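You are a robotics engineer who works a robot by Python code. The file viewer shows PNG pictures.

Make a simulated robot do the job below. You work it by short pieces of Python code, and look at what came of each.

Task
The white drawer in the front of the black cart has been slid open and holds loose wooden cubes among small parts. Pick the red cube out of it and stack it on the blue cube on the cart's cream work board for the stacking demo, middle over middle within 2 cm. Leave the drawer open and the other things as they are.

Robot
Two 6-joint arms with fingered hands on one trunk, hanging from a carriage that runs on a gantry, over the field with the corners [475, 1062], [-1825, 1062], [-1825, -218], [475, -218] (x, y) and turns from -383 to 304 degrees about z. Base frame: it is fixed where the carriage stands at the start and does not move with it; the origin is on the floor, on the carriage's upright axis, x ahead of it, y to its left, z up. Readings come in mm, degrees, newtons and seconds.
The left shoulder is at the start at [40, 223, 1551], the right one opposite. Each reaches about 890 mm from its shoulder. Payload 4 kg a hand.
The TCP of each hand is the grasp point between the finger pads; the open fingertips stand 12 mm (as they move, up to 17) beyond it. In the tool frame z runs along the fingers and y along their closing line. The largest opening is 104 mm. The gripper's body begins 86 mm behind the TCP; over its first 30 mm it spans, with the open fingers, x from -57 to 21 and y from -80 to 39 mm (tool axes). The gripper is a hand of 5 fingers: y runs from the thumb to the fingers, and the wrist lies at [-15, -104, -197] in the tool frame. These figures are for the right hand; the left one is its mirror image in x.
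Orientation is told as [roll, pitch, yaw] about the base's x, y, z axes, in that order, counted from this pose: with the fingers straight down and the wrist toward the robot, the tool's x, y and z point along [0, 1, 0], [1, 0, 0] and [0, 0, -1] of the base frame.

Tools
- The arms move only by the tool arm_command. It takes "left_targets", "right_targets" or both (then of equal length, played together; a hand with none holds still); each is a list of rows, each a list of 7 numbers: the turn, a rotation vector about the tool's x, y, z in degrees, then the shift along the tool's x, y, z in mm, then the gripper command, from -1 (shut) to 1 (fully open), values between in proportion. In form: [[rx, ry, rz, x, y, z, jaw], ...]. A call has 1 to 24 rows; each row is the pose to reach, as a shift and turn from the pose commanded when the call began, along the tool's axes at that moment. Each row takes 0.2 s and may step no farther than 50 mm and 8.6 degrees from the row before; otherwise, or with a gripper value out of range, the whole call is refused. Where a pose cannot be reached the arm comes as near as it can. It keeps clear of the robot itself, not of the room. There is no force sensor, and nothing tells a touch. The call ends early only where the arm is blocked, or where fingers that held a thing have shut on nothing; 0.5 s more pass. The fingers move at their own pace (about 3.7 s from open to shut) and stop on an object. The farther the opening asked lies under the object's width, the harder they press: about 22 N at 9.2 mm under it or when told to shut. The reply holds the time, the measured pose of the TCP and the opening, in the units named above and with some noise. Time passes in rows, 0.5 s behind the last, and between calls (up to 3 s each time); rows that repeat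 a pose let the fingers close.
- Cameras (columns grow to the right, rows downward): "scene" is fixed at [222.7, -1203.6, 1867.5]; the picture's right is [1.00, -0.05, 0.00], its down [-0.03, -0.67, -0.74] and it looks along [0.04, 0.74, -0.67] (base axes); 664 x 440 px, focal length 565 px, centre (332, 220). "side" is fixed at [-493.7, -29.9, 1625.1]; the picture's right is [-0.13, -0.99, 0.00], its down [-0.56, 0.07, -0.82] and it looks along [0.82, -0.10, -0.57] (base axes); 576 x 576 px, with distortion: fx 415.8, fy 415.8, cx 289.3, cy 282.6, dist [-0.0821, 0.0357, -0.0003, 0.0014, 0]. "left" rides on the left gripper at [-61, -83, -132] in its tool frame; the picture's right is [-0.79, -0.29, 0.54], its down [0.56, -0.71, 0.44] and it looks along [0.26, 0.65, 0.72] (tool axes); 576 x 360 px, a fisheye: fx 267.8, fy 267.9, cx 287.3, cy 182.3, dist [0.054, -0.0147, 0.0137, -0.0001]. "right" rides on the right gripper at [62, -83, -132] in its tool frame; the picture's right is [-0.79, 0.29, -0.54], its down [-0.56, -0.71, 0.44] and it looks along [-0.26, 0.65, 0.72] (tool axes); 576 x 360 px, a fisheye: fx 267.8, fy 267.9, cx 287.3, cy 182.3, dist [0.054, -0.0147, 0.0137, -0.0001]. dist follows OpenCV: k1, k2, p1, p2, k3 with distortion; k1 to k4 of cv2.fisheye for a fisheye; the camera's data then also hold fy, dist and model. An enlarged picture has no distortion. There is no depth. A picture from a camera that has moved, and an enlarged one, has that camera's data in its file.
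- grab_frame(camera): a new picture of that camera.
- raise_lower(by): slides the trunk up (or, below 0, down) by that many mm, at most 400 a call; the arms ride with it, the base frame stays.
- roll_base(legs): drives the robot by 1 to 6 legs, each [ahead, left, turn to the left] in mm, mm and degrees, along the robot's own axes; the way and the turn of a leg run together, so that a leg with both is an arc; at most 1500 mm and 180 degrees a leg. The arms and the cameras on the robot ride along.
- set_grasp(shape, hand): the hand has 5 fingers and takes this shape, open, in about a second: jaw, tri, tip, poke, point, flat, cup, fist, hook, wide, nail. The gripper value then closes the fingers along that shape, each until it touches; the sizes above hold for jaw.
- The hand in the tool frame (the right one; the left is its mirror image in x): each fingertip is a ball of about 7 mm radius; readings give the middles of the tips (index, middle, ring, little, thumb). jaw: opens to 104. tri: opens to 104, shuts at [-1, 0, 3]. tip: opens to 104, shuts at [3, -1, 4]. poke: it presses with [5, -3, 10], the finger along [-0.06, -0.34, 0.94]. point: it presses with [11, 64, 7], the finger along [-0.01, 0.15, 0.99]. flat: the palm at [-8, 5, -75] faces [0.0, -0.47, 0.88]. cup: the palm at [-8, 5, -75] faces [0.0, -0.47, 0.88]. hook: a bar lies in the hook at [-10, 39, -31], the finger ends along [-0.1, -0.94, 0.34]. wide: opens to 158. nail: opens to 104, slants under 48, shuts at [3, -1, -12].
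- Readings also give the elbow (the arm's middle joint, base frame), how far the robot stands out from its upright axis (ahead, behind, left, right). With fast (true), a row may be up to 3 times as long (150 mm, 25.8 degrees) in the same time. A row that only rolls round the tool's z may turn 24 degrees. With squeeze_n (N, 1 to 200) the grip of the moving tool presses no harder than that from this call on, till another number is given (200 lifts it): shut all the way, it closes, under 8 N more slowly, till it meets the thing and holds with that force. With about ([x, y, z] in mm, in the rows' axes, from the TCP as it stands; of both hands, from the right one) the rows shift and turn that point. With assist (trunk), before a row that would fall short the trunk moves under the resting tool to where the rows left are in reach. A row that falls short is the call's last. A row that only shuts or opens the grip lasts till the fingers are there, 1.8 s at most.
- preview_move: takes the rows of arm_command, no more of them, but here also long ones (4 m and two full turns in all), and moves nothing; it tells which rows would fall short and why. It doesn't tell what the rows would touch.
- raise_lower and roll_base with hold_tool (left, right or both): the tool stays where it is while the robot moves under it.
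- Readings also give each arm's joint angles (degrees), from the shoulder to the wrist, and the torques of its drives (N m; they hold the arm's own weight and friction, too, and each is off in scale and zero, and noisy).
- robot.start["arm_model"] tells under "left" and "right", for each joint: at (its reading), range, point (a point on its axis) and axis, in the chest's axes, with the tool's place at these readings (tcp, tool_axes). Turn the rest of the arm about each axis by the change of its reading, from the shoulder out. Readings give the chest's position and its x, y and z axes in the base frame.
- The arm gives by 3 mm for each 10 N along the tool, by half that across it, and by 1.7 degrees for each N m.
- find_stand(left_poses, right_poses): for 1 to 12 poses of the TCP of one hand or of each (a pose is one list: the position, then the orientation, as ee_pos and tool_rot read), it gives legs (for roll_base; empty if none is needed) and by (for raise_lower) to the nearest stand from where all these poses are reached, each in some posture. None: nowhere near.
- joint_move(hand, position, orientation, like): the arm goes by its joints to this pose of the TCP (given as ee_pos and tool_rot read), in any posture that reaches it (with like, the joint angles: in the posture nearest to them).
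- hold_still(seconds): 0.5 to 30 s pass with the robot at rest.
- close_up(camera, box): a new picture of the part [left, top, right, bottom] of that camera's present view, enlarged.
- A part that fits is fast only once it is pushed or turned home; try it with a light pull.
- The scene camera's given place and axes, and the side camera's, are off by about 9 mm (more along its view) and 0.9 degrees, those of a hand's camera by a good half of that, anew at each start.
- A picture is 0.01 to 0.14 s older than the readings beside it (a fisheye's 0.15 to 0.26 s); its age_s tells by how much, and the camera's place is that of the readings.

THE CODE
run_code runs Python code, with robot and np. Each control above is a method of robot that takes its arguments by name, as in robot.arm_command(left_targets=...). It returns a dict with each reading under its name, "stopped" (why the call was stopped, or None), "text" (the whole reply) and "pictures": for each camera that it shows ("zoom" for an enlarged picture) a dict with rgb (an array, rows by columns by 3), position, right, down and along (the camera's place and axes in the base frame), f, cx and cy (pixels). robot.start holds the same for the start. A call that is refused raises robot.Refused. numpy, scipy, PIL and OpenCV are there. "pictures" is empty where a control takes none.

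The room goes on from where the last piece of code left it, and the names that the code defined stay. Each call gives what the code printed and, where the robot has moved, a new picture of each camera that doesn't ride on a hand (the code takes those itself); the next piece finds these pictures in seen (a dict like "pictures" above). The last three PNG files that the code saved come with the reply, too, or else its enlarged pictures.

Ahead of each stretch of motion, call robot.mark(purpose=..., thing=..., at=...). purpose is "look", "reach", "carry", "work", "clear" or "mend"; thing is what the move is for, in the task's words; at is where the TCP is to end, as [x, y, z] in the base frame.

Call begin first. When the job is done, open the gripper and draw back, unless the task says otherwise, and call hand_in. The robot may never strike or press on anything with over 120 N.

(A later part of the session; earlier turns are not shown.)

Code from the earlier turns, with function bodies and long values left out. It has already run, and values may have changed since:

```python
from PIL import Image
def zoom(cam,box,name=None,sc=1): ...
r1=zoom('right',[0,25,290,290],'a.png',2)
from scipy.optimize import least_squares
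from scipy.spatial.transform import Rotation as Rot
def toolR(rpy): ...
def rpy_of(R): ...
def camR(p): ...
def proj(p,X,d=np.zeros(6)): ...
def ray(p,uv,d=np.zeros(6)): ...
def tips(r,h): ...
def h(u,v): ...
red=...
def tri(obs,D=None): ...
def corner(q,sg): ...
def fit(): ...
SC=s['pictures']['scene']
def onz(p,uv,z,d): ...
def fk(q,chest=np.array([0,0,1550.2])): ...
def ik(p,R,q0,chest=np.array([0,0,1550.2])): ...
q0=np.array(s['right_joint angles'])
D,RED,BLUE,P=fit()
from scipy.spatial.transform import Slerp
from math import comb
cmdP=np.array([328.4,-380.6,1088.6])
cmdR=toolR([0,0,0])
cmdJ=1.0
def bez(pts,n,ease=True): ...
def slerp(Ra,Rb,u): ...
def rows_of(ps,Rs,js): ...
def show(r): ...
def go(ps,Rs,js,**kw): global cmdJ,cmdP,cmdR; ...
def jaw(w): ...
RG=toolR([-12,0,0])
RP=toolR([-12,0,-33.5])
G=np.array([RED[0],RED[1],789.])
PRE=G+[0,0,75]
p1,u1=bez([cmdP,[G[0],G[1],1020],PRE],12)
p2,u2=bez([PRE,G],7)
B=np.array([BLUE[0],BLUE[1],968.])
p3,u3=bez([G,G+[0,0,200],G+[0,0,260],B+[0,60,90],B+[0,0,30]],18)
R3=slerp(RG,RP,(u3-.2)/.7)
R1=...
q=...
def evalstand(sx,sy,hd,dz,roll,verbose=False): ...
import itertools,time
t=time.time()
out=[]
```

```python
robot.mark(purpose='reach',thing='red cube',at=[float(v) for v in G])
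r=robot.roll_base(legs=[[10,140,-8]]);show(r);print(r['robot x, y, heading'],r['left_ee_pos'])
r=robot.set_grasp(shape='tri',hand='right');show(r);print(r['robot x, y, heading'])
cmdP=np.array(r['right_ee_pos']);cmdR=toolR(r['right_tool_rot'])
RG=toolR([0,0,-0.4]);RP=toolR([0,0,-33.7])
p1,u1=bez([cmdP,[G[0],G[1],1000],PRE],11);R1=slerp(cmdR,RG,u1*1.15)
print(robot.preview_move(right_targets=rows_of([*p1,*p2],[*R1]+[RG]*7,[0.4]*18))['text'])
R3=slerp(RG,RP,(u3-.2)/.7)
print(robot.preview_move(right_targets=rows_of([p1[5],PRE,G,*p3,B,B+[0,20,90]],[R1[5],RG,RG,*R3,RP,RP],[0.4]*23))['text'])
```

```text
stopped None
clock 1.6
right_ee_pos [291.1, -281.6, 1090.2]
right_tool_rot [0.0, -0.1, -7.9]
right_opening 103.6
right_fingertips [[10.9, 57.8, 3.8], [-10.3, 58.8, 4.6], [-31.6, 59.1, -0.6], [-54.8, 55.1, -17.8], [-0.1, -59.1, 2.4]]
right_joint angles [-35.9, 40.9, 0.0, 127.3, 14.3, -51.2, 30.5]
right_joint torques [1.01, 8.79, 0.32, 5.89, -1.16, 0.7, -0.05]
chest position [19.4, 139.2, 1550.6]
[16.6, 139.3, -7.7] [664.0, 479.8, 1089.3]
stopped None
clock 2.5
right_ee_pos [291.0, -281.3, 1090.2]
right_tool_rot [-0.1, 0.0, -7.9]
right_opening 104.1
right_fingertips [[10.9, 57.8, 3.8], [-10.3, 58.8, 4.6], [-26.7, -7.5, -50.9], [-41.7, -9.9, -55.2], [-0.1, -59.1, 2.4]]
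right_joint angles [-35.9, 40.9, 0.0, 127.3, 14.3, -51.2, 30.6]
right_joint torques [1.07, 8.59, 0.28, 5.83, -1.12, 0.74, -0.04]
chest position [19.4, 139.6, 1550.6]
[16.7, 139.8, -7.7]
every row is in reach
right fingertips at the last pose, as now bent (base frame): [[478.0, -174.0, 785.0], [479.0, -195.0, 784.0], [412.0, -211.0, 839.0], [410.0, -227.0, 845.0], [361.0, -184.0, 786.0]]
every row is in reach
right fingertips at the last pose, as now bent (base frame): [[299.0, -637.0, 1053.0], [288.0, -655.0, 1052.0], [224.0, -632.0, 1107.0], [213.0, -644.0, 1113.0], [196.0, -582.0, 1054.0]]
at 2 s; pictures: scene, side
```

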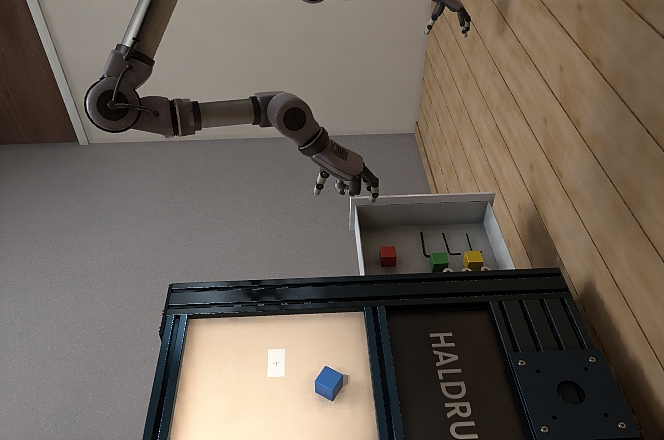

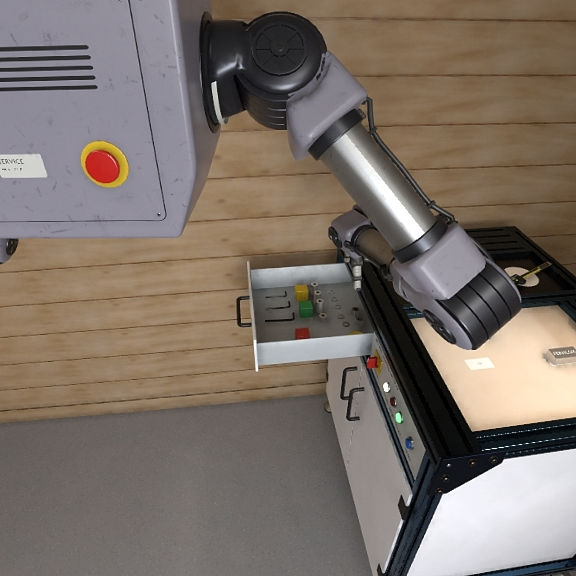

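```python
def qpath(ps,Rs,r):
    Rz=np.array(r['chest axes']).T;c=np.array(r['chest position']);q=np.array(r['right_joint angles']);o=[]
    Rz=Rot.from_matrix(Rz).as_matrix()
    for p,R in zip(ps,Rs):
        q,e=ik(Rz.T@(p-c),Rz.T@R,q,np.zeros(3));o.append(np.r_[q,e])
    return np.array(o)
ROLL=0
if qpath([PRE,G],[RG,RG],r)[-1,5]>-12: ROLL=4
RG=toolR([ROLL,0,-0.4]);RP=toolR([ROLL,0,-33.7]);print(ROLL,qpath([PRE,G,PRE,B+[0,0,40],B],[RG,RG,RG,RP,RP],r))
R1=slerp(cmdR,RG,u1*1.15)
r=go(p1,R1,[1+(jaw(66)-1)*min(1,(i+1)/8) for i in range(11)])
g=robot.grab_frame(camera='right')['pictures']['right']
Image.fromarray(g['rgb']).resize((1152,720),Image.LANCZOS).save('a.png')
s5=zoom('side',[250,270,350,370],'b.png',2)
r6=zoom('right',[150,190,290,330],'c.png',2)
```

```text
0 [[ -1.3   1.2   0.   70.9  10.  -33.2 -13.6   0. ]
 [  9.6   1.3   0.   42.4  20.5 -16.1 -25.2   0. ]
 [ -1.3   1.2   0.   70.9  10.  -33.2 -13.6   0. ]
 [-15.1  56.4   0.   63.9  63.7 -25.1   2.8   0. ]
 [ -4.9  50.4   0.   51.9  68.7 -26.1 -13.2   0. ]]
stopped None
clock 5.2
right_ee_pos [420.2, -184.9, 862.2]
right_tool_rot [0.2, -0.3, -0.6]
right_opening 65.1
right_fingertips [[8.9, 39.9, 3.8], [-10.2, 39.1, 3.8], [-25.7, -7.3, -54.8], [-41.8, -9.7, -61.7], [0.1, -41.1, 2.8]]
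right_joint angles [-1.0, 1.2, 0.0, 70.3, 10.2, -32.7, -13.6]
right_joint torques [6.74, 1.63, 0.4, 6.57, -0.76, 0.79, 0.04]
chest position [19.4, 139.6, 1550.6]
clock: 5.2
left_ee_pos: [664.0, 479.9, 1089.1]
left_tool_rot: [-0.1, 0.0, -7.8]
left_opening: 103.4
left_shape: jaw
left_fingertips: [[-10.6, 58.4, 2.9], [10.6, 59.4, 4.5], [31.1, 59.1, -0.1], [55.1, 55.3, -17.7], [0.2, -58.7, 1.8]]
left_joint angles: [21.1, 20.8, 0.0, 78.5, 22.4, -63.4, -4.5]
left_
{'position': array([-493.7,  -29.9, 1625.1]), 'right': array([-0.1, -1. ,  0. ]), 'down': array([-0.6,  0.1, -0.8]), 'along': array([ 0.8, -0.1, -0.6]), 'f': 2381.8, 'cx': 226.5, 'cy': 72.2, 'age_s': 0.052, 'rgb': (576, 576, 3)}
{'position': array([ 337.8, -123.6,  996.5]), 'right': array([ 0.3, -0.8,  0.5]), 'down': array([-0.7, -0.5, -0.4]), 'along': array([ 0.6, -0.3, -0.7]), 'f': 913.5, 'cx': 562.8, 'cy': -26.6, 'age_s': 0.244, 'rgb': (576, 576, 3)}
at 5 s; pictures: scene, side, a.png, b.png, c.png
```

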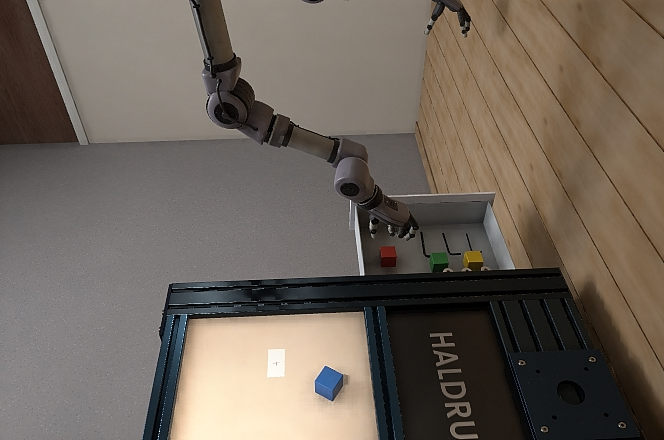

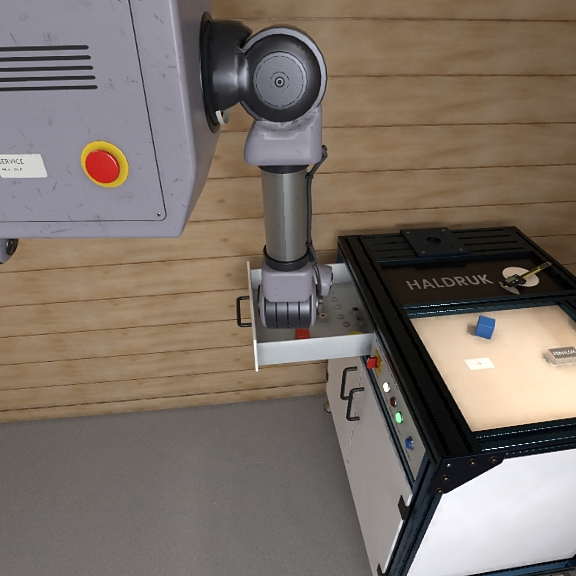

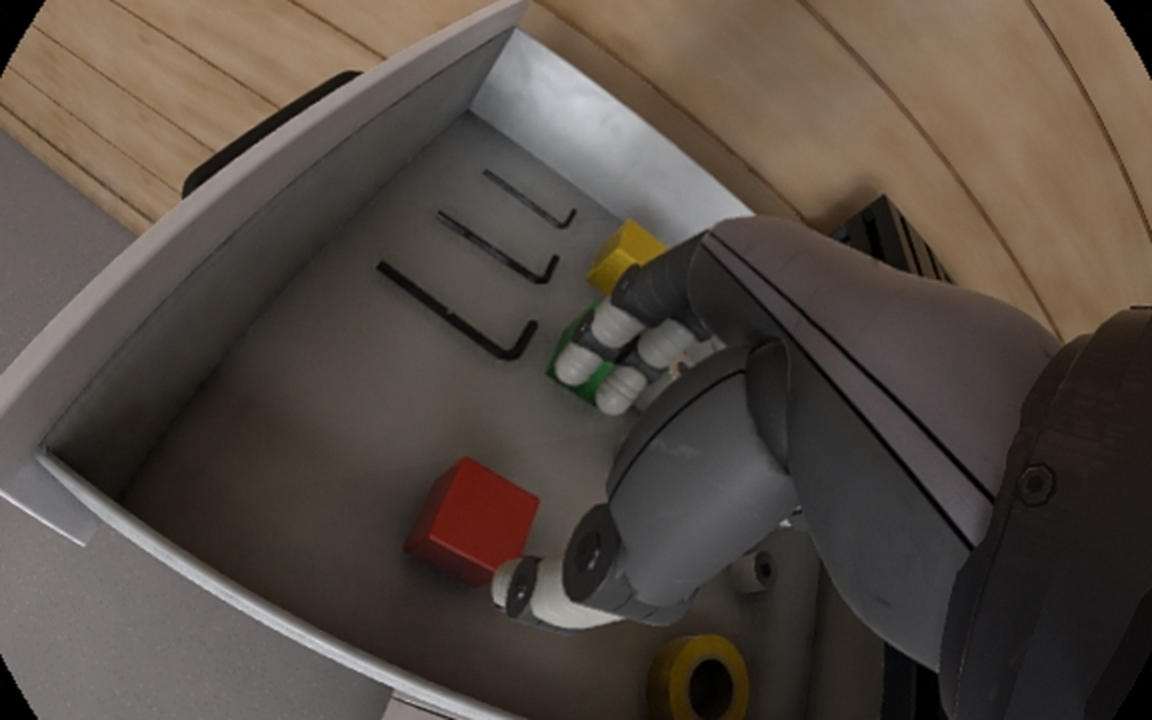

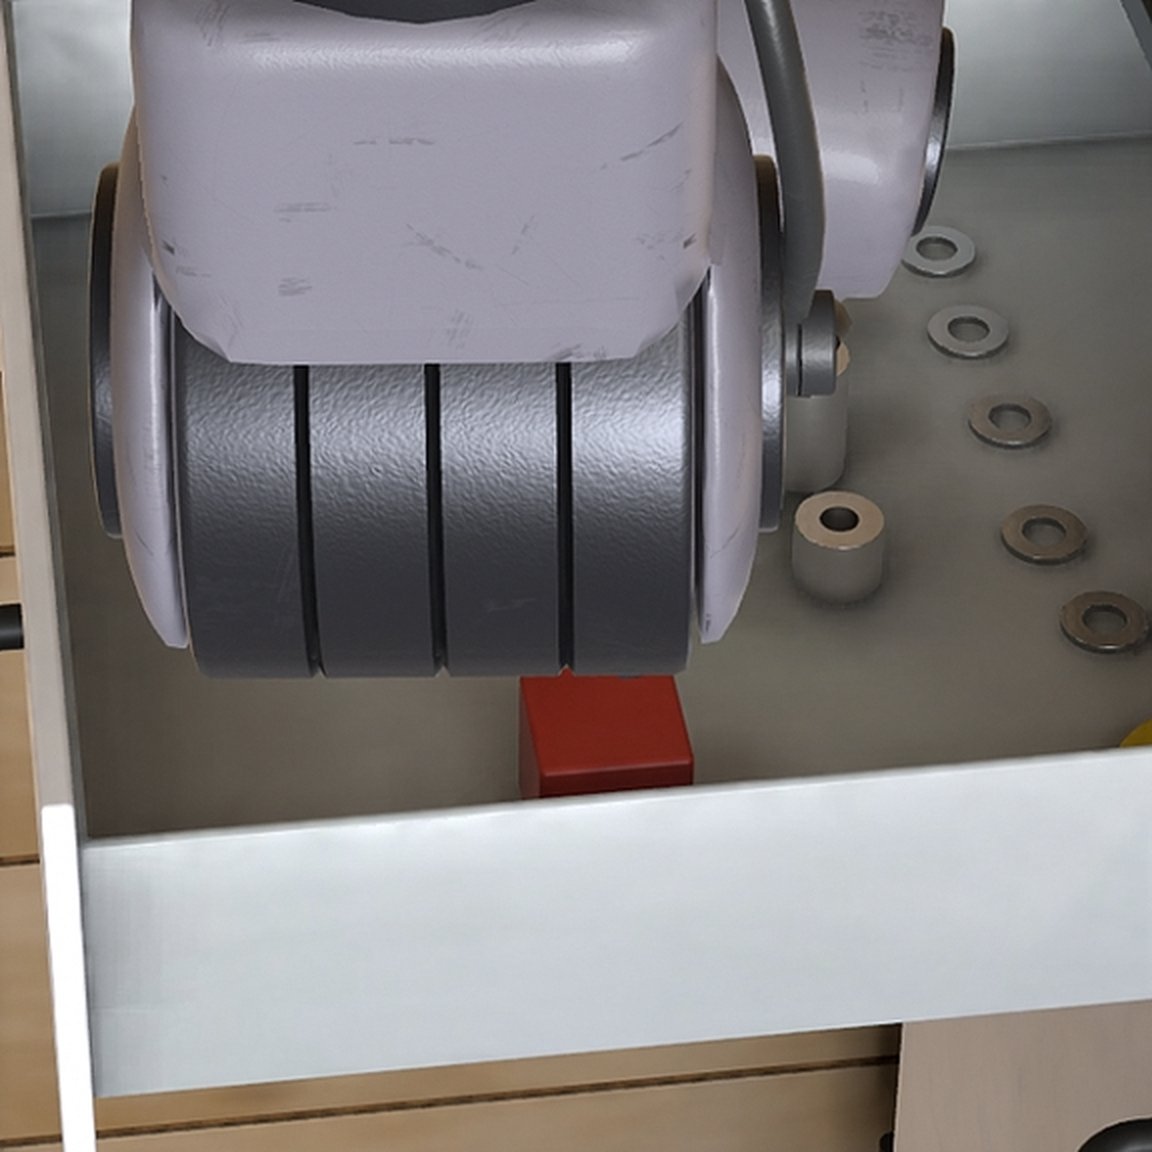

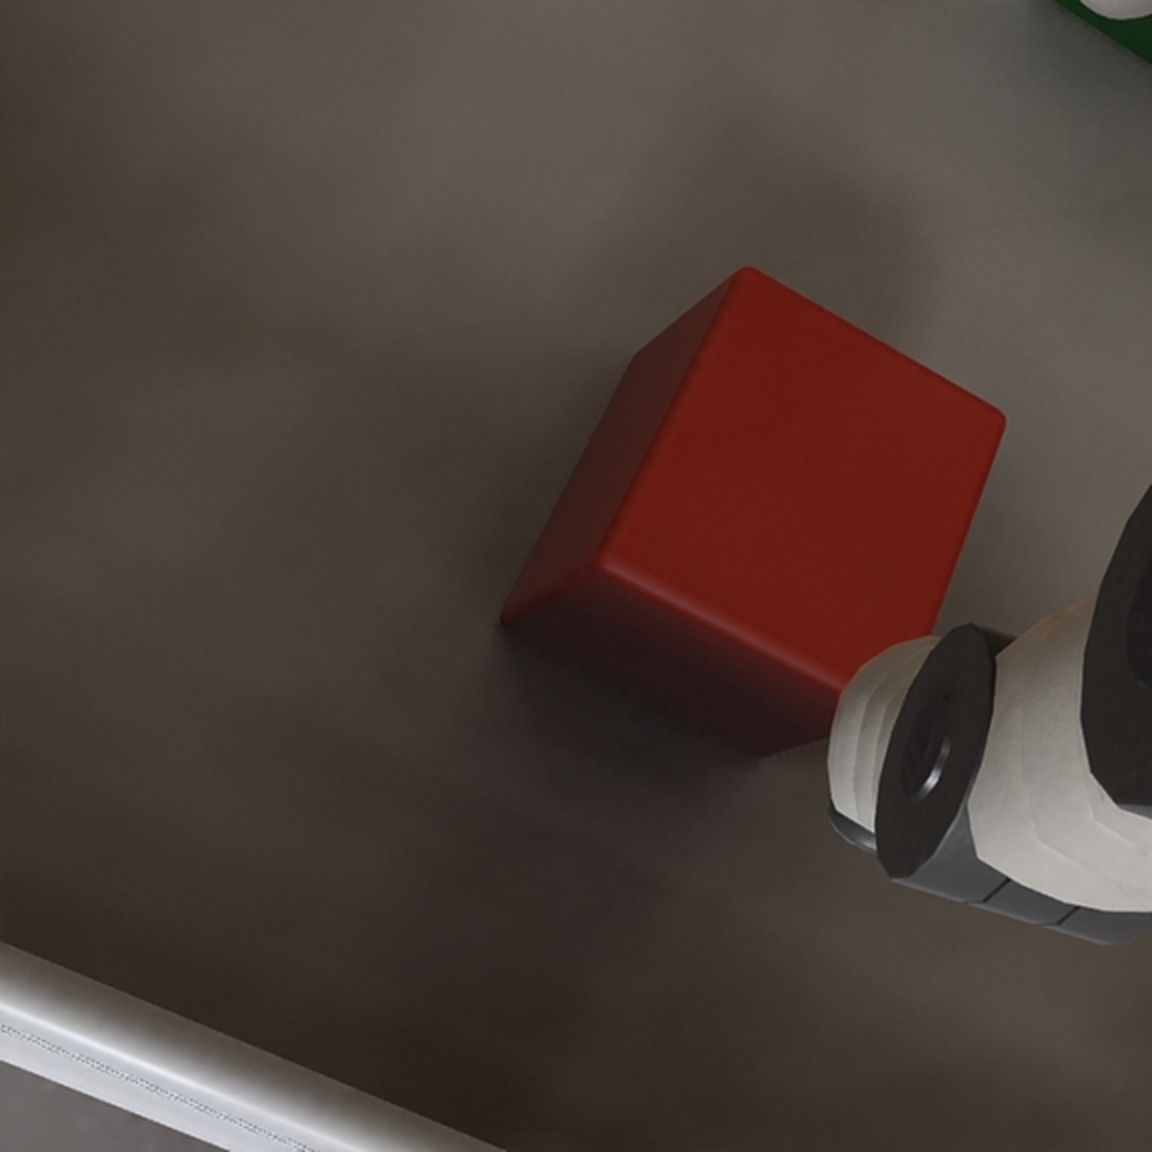

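```python
new=[(2,r6,h(746,262),(1,1,1)),(2,r6,h(1010,416),(1,-1,1)),(2,r6,h(599,567),(-1,1,1)),(2,r6,h(498,622),(-1,1,-1)),(2,r6,h(760,758),(-1,-1,-1)),(2,r6,h(635,354),(1,1,-1))]
for c,p,uv,sg in new: print(np.array(uv)*2,proj(p,corner(RED,sg),D[2])*2)
red+=new
D,RED,BLUE,P=fit()
```

```text
[746. 262.] [741.1 269.5]
[1010.  416.] [1005.7  425.2]
[599. 567.] [588.2 572. ]
[498. 622.] [485.6 634.7]
[760. 758.] [757.6 772.8]
[635. 354.] [631.5 360.1]
rms 0.5478044661818712 2.3123926740675516
[[-0.74, 0.12, 0.14, -2.85, -1.99, 0.51], [-0.02, -0.18, -0.02, 2.74, 6.23, 5.13], [-0.19, -0.1, 0.56, 1.98, -0.89, -4.69]]
red [ 419.3 -184.7  780.7   -0.3   39.1] [0.9 0.5 0.9 0.4 0.3]
blue [ 243.2 -633.7  919.5   56.3   39.2] [1.  0.9 1.  0.5 0.3]
at 5 s; pictures: none, as the robot has not moved
```

```python
G=np.array([418.0,-184.4,789.])
p2,u2=bez([cmdP,G],6)
r=go([*p2,G],[RG]*7,[jaw(66)]*6+[-1],squeeze_n=12)
r7=zoom('right',[200,140,350,330],'a.png',2)
c8=zoom('scene',[335,205,445,278],'b.png',2)
```

```text
stopped None
clock 8.8
right_ee_pos [418.9, -185.7, 788.1]
right_tool_rot [0.2, -0.3, -0.6]
right_opening 34.1
right_fingertips [[8.0, 21.3, 3.8], [-9.9, 22.7, 4.2], [-26.7, -7.3, -60.9], [-42.4, -9.0, -66.4], [-0.1, -27.9, 3.3]]
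right_joint angles [10.0, 1.4, 0.0, 41.7, 21.6, -15.8, -26.0]
right_joint torques [9.38, 1.61, 0.13, 4.79, -0.59, 0.77, 0.01]
chest position [19.4, 139.6, 1550.6]
clock: 8.8
left_ee_pos: [664.1, 480.0, 1089.2]
left_tool_rot: [-0.1, 0.0, -7.8]
left_opening: 103.4
left_shape: jaw
left_fingertips: [[-10.6, 58.4, 2.9], [10.6, 59.4, 4.5], [31.1, 59.1, -0.1], [55.1, 55.3, -17.7], [0.2, -58.7, 1.8]]
left_joint angles: [21.1, 20.8, 0.0, 78.5, 22.4, -63.5, -4.5]
left_
{'position': array([ 336.7, -123.8,  921.3]), 'right': array([ 0.3, -0.8,  0.5]), 'down': array([-0.7, -0.6, -0.4]), 'along': array([ 0.6, -0.3, -0.7]), 'f': 730.0, 'cx': 327.4, 'cy': 119.6, 'age_s': 0.224, 'rgb': (576, 576, 3)}
{'position': array([  222.7, -1203.6,  1867.5]), 'right': array([ 1., -0.,  0.]), 'down': array([-0. , -0.7, -0.7]), 'along': array([ 0. ,  0.7, -0.7]), 'f': 3405.9, 'cx': -17.6, 'cy': 90.4, 'age_s': 0.03, 'rgb': (440, 664, 3)}
at 9 s; pictures: scene, side, a.png, b.png
```

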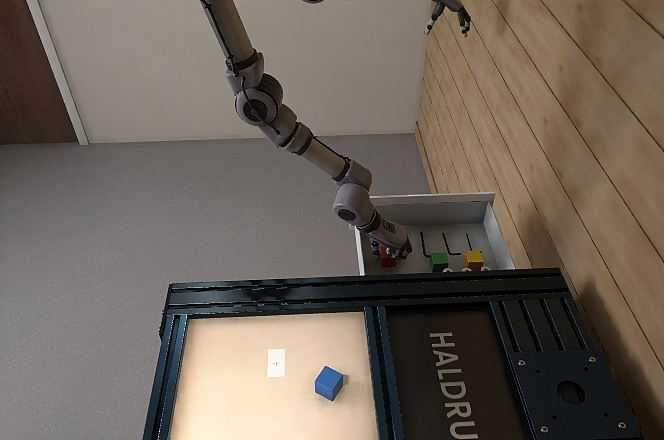

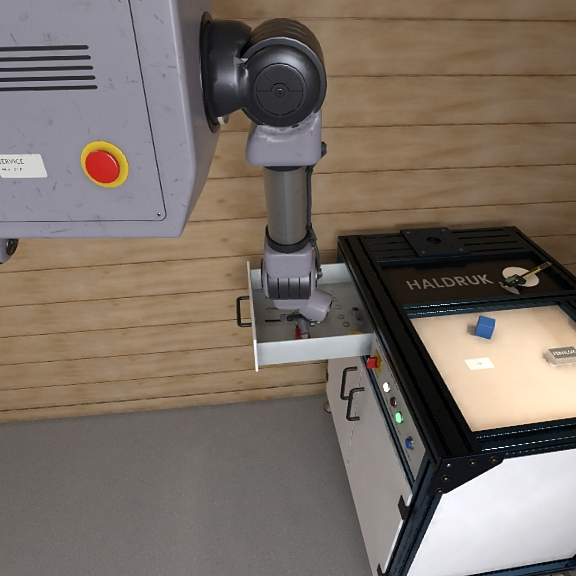

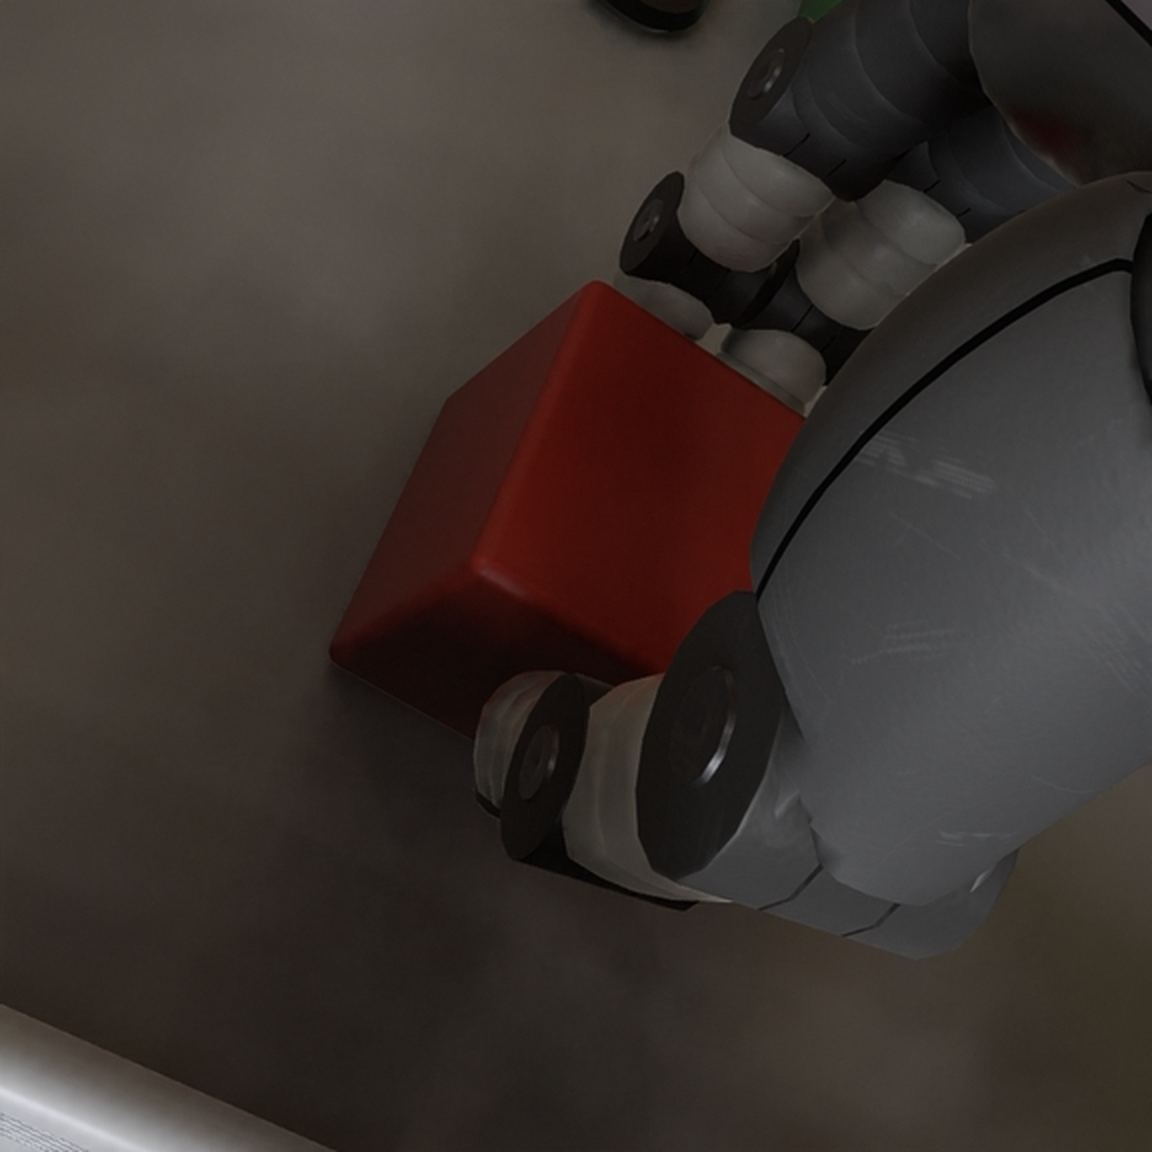

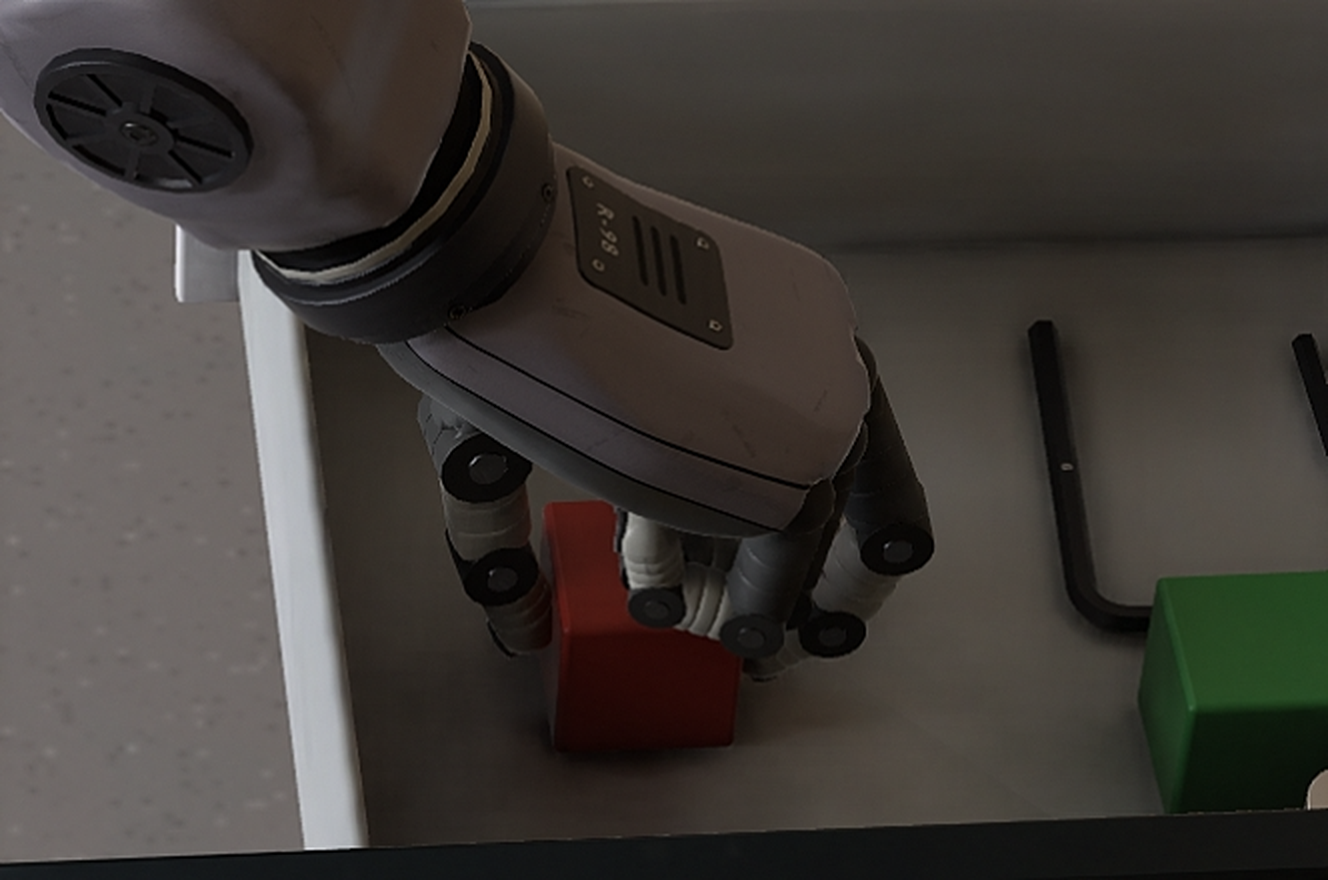

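```python
def cubefit(obs,q,size=39.2):
    def f(x):
        return np.concatenate([(proj(p,x[:3]+Rot.from_euler('xyz',x[3:],degrees=True).apply(np.array(sg)*size/2),D[c])-uv)*((x[:3]-p['position'])@p['along'])/p['f'] for c,p,uv,sg in obs])
    o=least_squares(f,q);return o.x,np.abs(o.fun).max()
ob=[(2,r7,h(594,274),(1,1,1)),(2,r7,h(477,570),(-1,1,1)),(2,r7,h(325,660),(-1,1,-1)),(2,r7,h(445,400),(1,1,-1)),(0,c8,h(545,502),(-1,1,1)),(0,c8,h(562,634),(-1,-1,1)),(0,c8,h(554,751),(-1,-1,-1)),(0,c8,h(734,745),(1,-1,-1))]
cq,e=cubefit(ob,np.r_[RED[:3],0,0,0]);print(cq,e)
off=toolR(r['right_tool_rot']).T@(cq[:3]-r['right_ee_pos']);print('in tool',off)
B=np.array([BLUE[0],BLUE[1],BLUE[2]+40])-RP@off;print(B)
assert np.linalg.norm(off-[0,0,8])<7
robot.mark(purpose='carry',thing='red cube onto the blue cube',at=[float(v) for v in B])
p3,u3=bez([G,G+[0,0,190],G+[0,0,240],B+[10,40,70],B+[0,0,25]],19);R3=slerp(RG,RP,(u3-.2)/.7)
print(p3[[4,6,8,10,14,16,17]],np.linalg.norm(np.diff(p3,axis=0),axis=1).max())
n=19
while np.linalg.norm(np.diff(p3,axis=0),axis=1).max()>48:
    n+=1;p3,u3=bez([G,G+[0,0,190],G+[0,0,240],B+[10,40,70],B+[0,0,25]],n);R3=slerp(RG,RP,(u3-.2)/.7)
r=go(p3,R3,[-1]*n)
r8=zoom('right',[200,140,350,330],'a.png',2)
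c9=zoom('scene',[275,335,385,408],'b.png',2)
s6=zoom('side',[440,270,536,366],'c.png',2)
```

```text
[ 419.1 -184.1  780.4    0.4   -0.2    0.5] 0.7845759410566754
in tool [1.6 0.1 7.7]
[ 242.2 -635.   967.3]
[[ 415.  -191.8  897.3]
 [ 397.1 -236.3  966.8]
 [ 363.7 -319.9 1002.4]
 [ 327.3 -411.6 1015.7]
 [ 265.4 -570.2 1012.3]
 [ 247.4 -618.8 1001.6]
 [ 243.3 -631.2  995.5]] 50.10226841603107
stopped stopped in row 15 (right hand): the held thing left the tool; the commanded pose is now the measured one
clock 12.1
right_ee_pos [289.7, -510.7, 1018.0]
right_tool_rot [0.2, -0.1, -27.7]
right_opening 15.0
right_fingertips [[7.0, 14.5, 3.9], [-10.0, 13.4, 4.3], [-25.7, -8.0, -56.2], [-42.1, -8.8, -62.1], [0.1, -17.0, 3.8]]
right_joint angles [-24.9, 52.1, 0.0, 87.8, 31.3, -29.8, 33.6]
right_joint torques [3.21, 15.27, 0.3, 3.12, -0.95, 0.66, 0.02]
chest position [19.4, 139.7, 1550.6]
clock: 12.1
left_ee_pos: [665.6, 480.5, 1088.9]
left_tool_rot: [-0.1, 0.0, -7.8]
left_opening: 103.4
left_shape: jaw
left_fingertips: [[-10.6, 58.4, 2.9], [10.6, 59.4, 4.5], [31.1, 59.1, -0.1], [55.1, 55.3, -17.7], [0.2, -58.7, 1.8]]
left_joint angles: [21.1, 20.8, 0.0, 78.5, 22.4, -63.4, -4.5]
left
{'position': array([ 245.9, -417.4, 1147.5]), 'right': array([-0.1, -0.8,  0.5]), 'down': array([-0.9, -0.2, -0.4]), 'along': array([ 0.5, -0.5, -0.7]), 'f': 730.0, 'cx': 327.4, 'cy': 119.6, 'age_s': 0.225, 'rgb': (576, 576, 3)}
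{'position': array([  222.7, -1203.6,  1867.5]), 'right': array([ 1., -0.,  0.]), 'down': array([-0. , -0.7, -0.7]), 'along': array([ 0. ,  0.7, -0.7]), 'f': 3405.9, 'cx': 344.1, 'cy': -693.2, 'age_s': 0.03, 'rgb': (440, 664, 3)}
{'position': array([-493.7,  -29.9, 1625.1]), 'right': array([-0.1, -1. ,  0. ]), 'down': array([-0.6,  0.1, -0.8]), 'along': array([ 0.8, -0.1, -0.6]), 'f': 2369.6, 'cx': -866.8, 'cy': 80.2, 'age_s': 0.032, 'rgb': (576, 576, 3)}
at 12 s; pictures: scene, side, a.png, b.png, c.png
```

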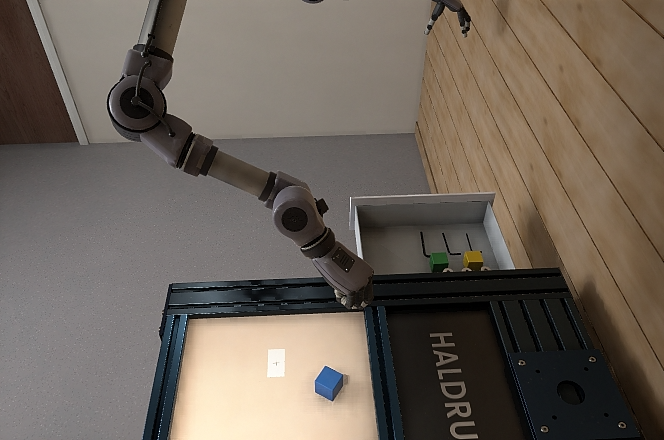

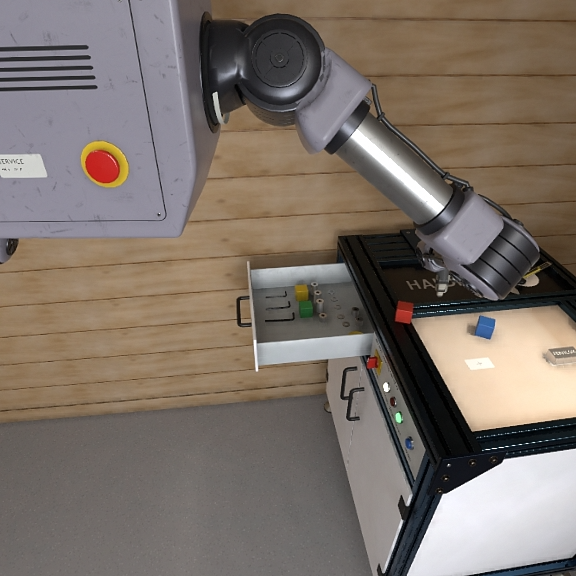

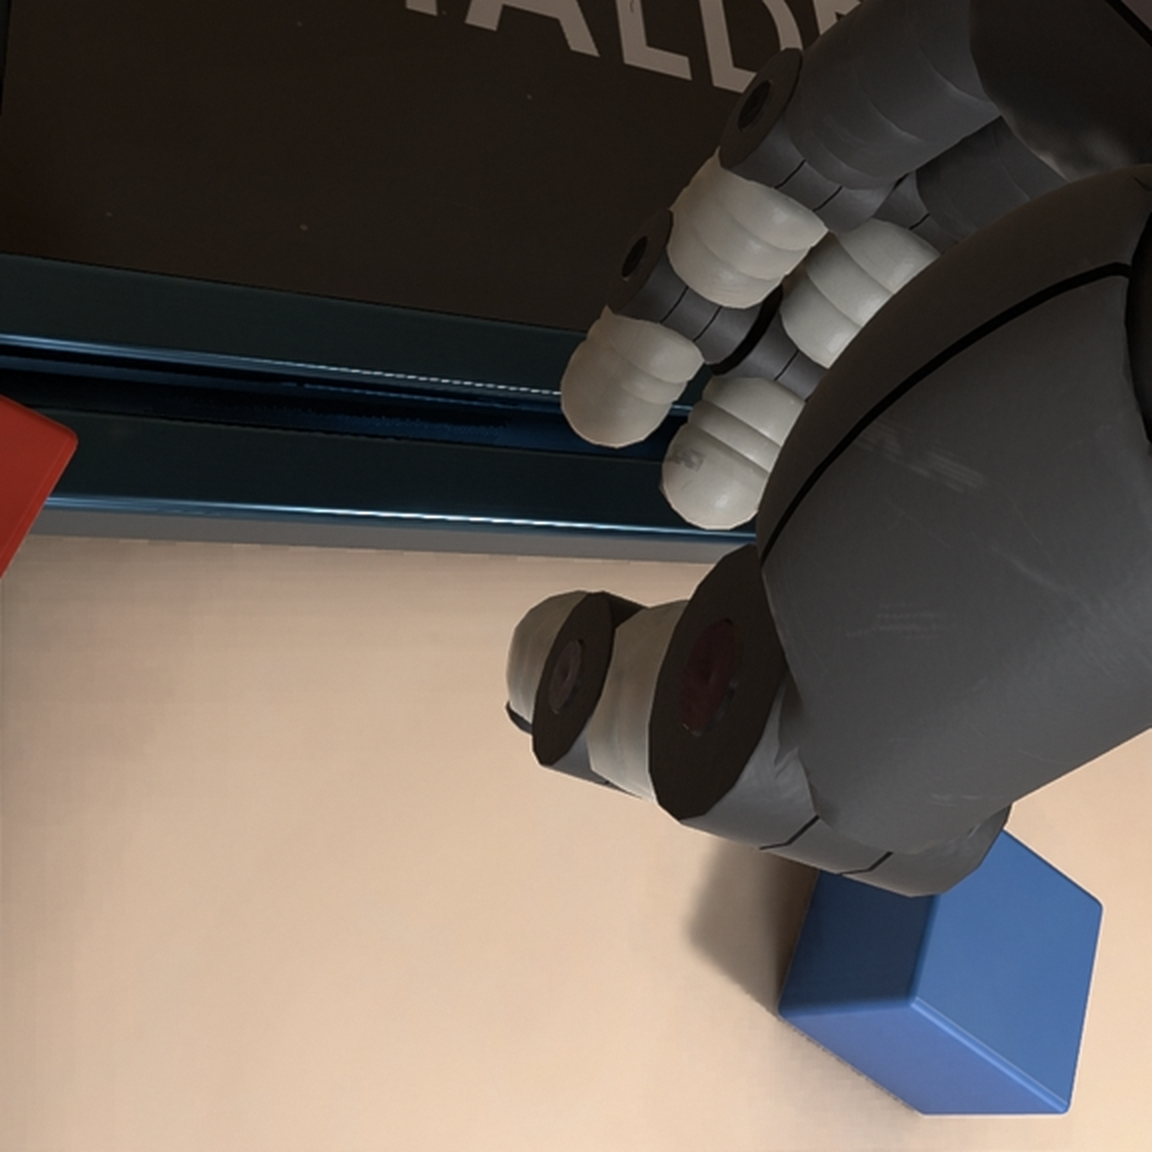

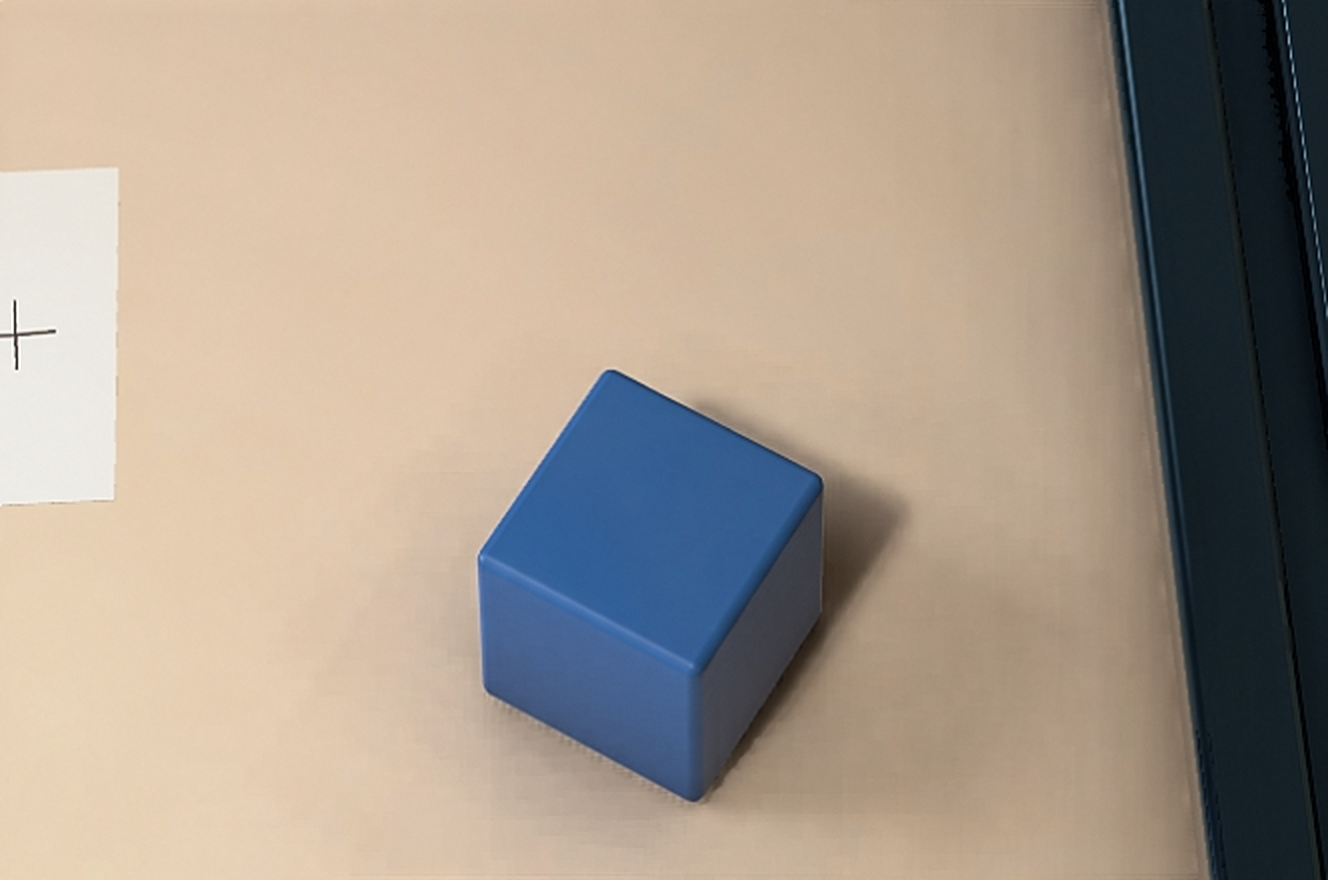

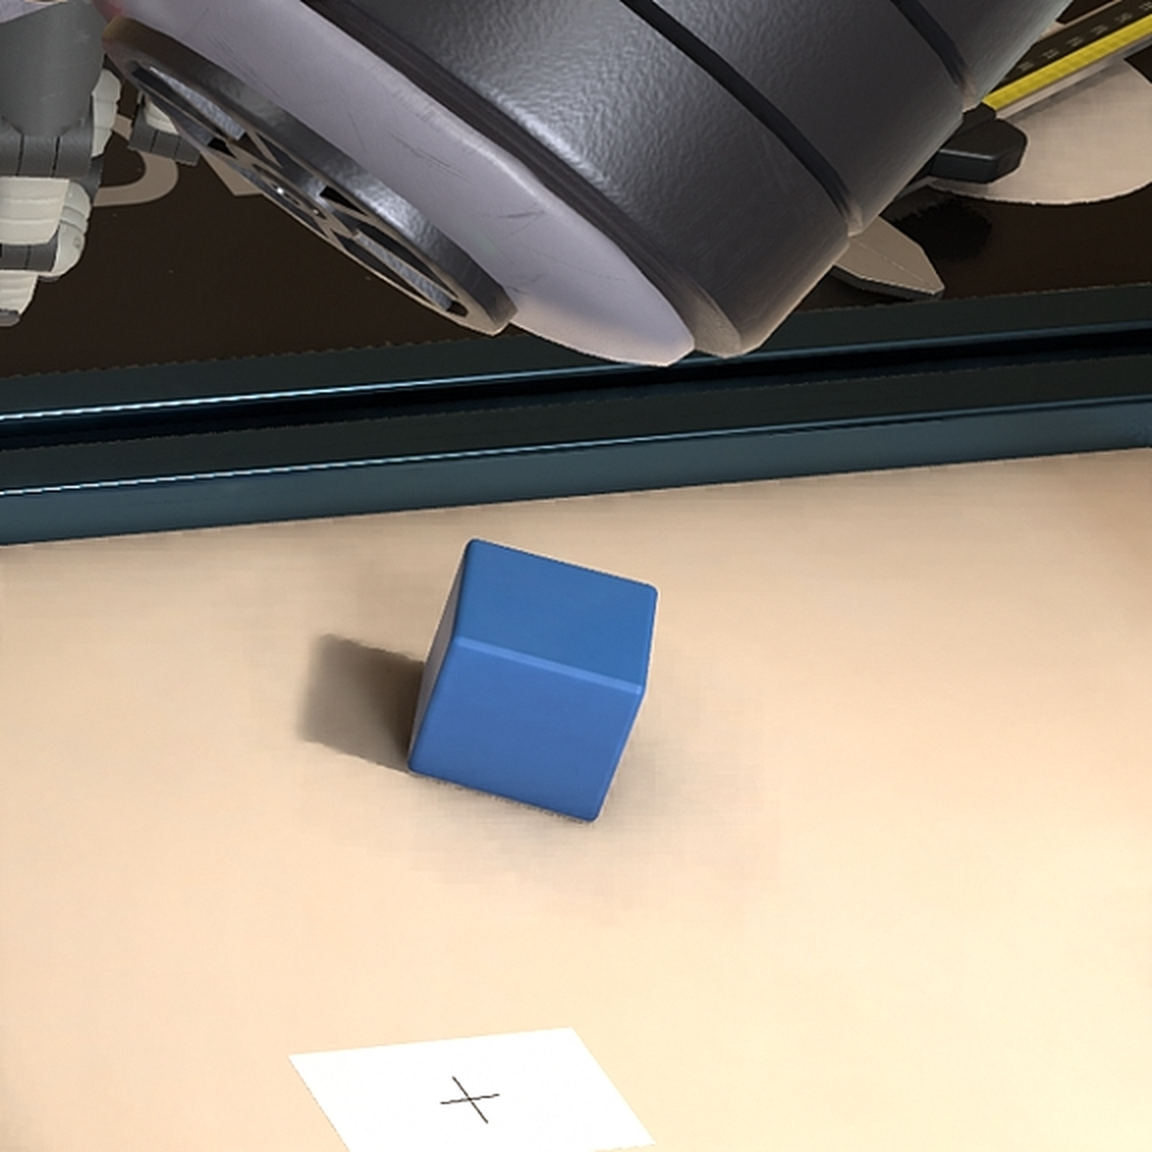

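```python
print(r['text'])
g=robot.grab_frame(camera='right');print(g['text'][:2000]);g=g['pictures']['right']
Image.fromarray(g['rgb']).resize((1152,720),Image.LANCZOS).save('a.png')
s7=zoom('side',[360,260,456,356],'b.png',2)
r9=zoom('right',[95,170,195,270],'c.png',2)
```

```text
clock: 12.1
left_ee_pos: [665.6, 480.5, 1088.9]
left_tool_rot: [-0.1, 0.0, -7.8]
left_opening: 103.4
left_shape: jaw
left_fingertips: [[-10.6, 58.4, 2.9], [10.6, 59.4, 4.5], [31.1, 59.1, -0.1], [55.1, 55.3, -17.7], [0.2, -58.7, 1.8]]
left_joint angles: [21.1, 20.8, 0.0, 78.5, 22.4, -63.4, -4.5]
left_joint torques: [21.46, 6.77, 0.29, 11.11, -0.46, 0.53, 0.14]
left_elbow: [247.9, 456.2, 1261.9]
right_ee_pos: [289.7, -510.7, 1018.0]
right_tool_rot: [0.2, -0.1, -27.7]
right_opening: 15.0
right_shape: tri
right_fingertips: [[7.0, 14.5, 3.9], [-10.0, 13.4, 4.3], [-25.7, -8.0, -56.2], [-42.1, -8.8, -62.1], [0.1, -17.0, 3.8]]
right_joint angles: [-24.9, 52.1, 0.0, 87.8, 31.3, -29.8, 33.6]
right_joint torques: [3.21, 15.27, 0.3, 3.12, -0.95, 0.66, 0.02]
right_elbow: [-70.1, -346.3, 1347.5]
right joints allow a turn about the tool's z of: [160.0, -10.0]
trunk travel left (down, up): [-724.0, 76.0]
robot x, y, heading: [16.7, 139.8, -7.7]
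stands out: [668.0, 94.0, 488.0, 673.0]
chest position: [19.4, 139.7, 1550.6]
chest axes: [[0.9906, -0.1365, 0.0], [0.1365, 0.9906, 0.0002], [0.0, -0.0002, 1.0]]
stopped in row 15 (right hand): the held thing left the tool; the commanded pose is now the measured one
taken
{'position': array([-493.7,  -29.9, 1625.1]), 'right': array([-0.1, -1. ,  0. ]), 'down': array([-0.6,  0.1, -0.8]), 'along': array([ 0.8, -0.1, -0.6]), 'f': 2440.8, 'cx': -415.7, 'cy': 136.4, 'age_s': 0.032, 'rgb': (576, 576, 3)}
{'position': array([ 245.9, -417.4, 1147.5]), 'right': array([-0.1, -0.8,  0.5]), 'down': array([-0.9, -0.2, -0.4]), 'along': array([ 0.5, -0.5, -0.7]), 'f': 1109.5, 'cx': 971.9, 'cy': 96.2, 'age_s': 0.224, 'rgb': (576, 576, 3)}
at 12 s; pictures: a.png, b.png, c.png
```

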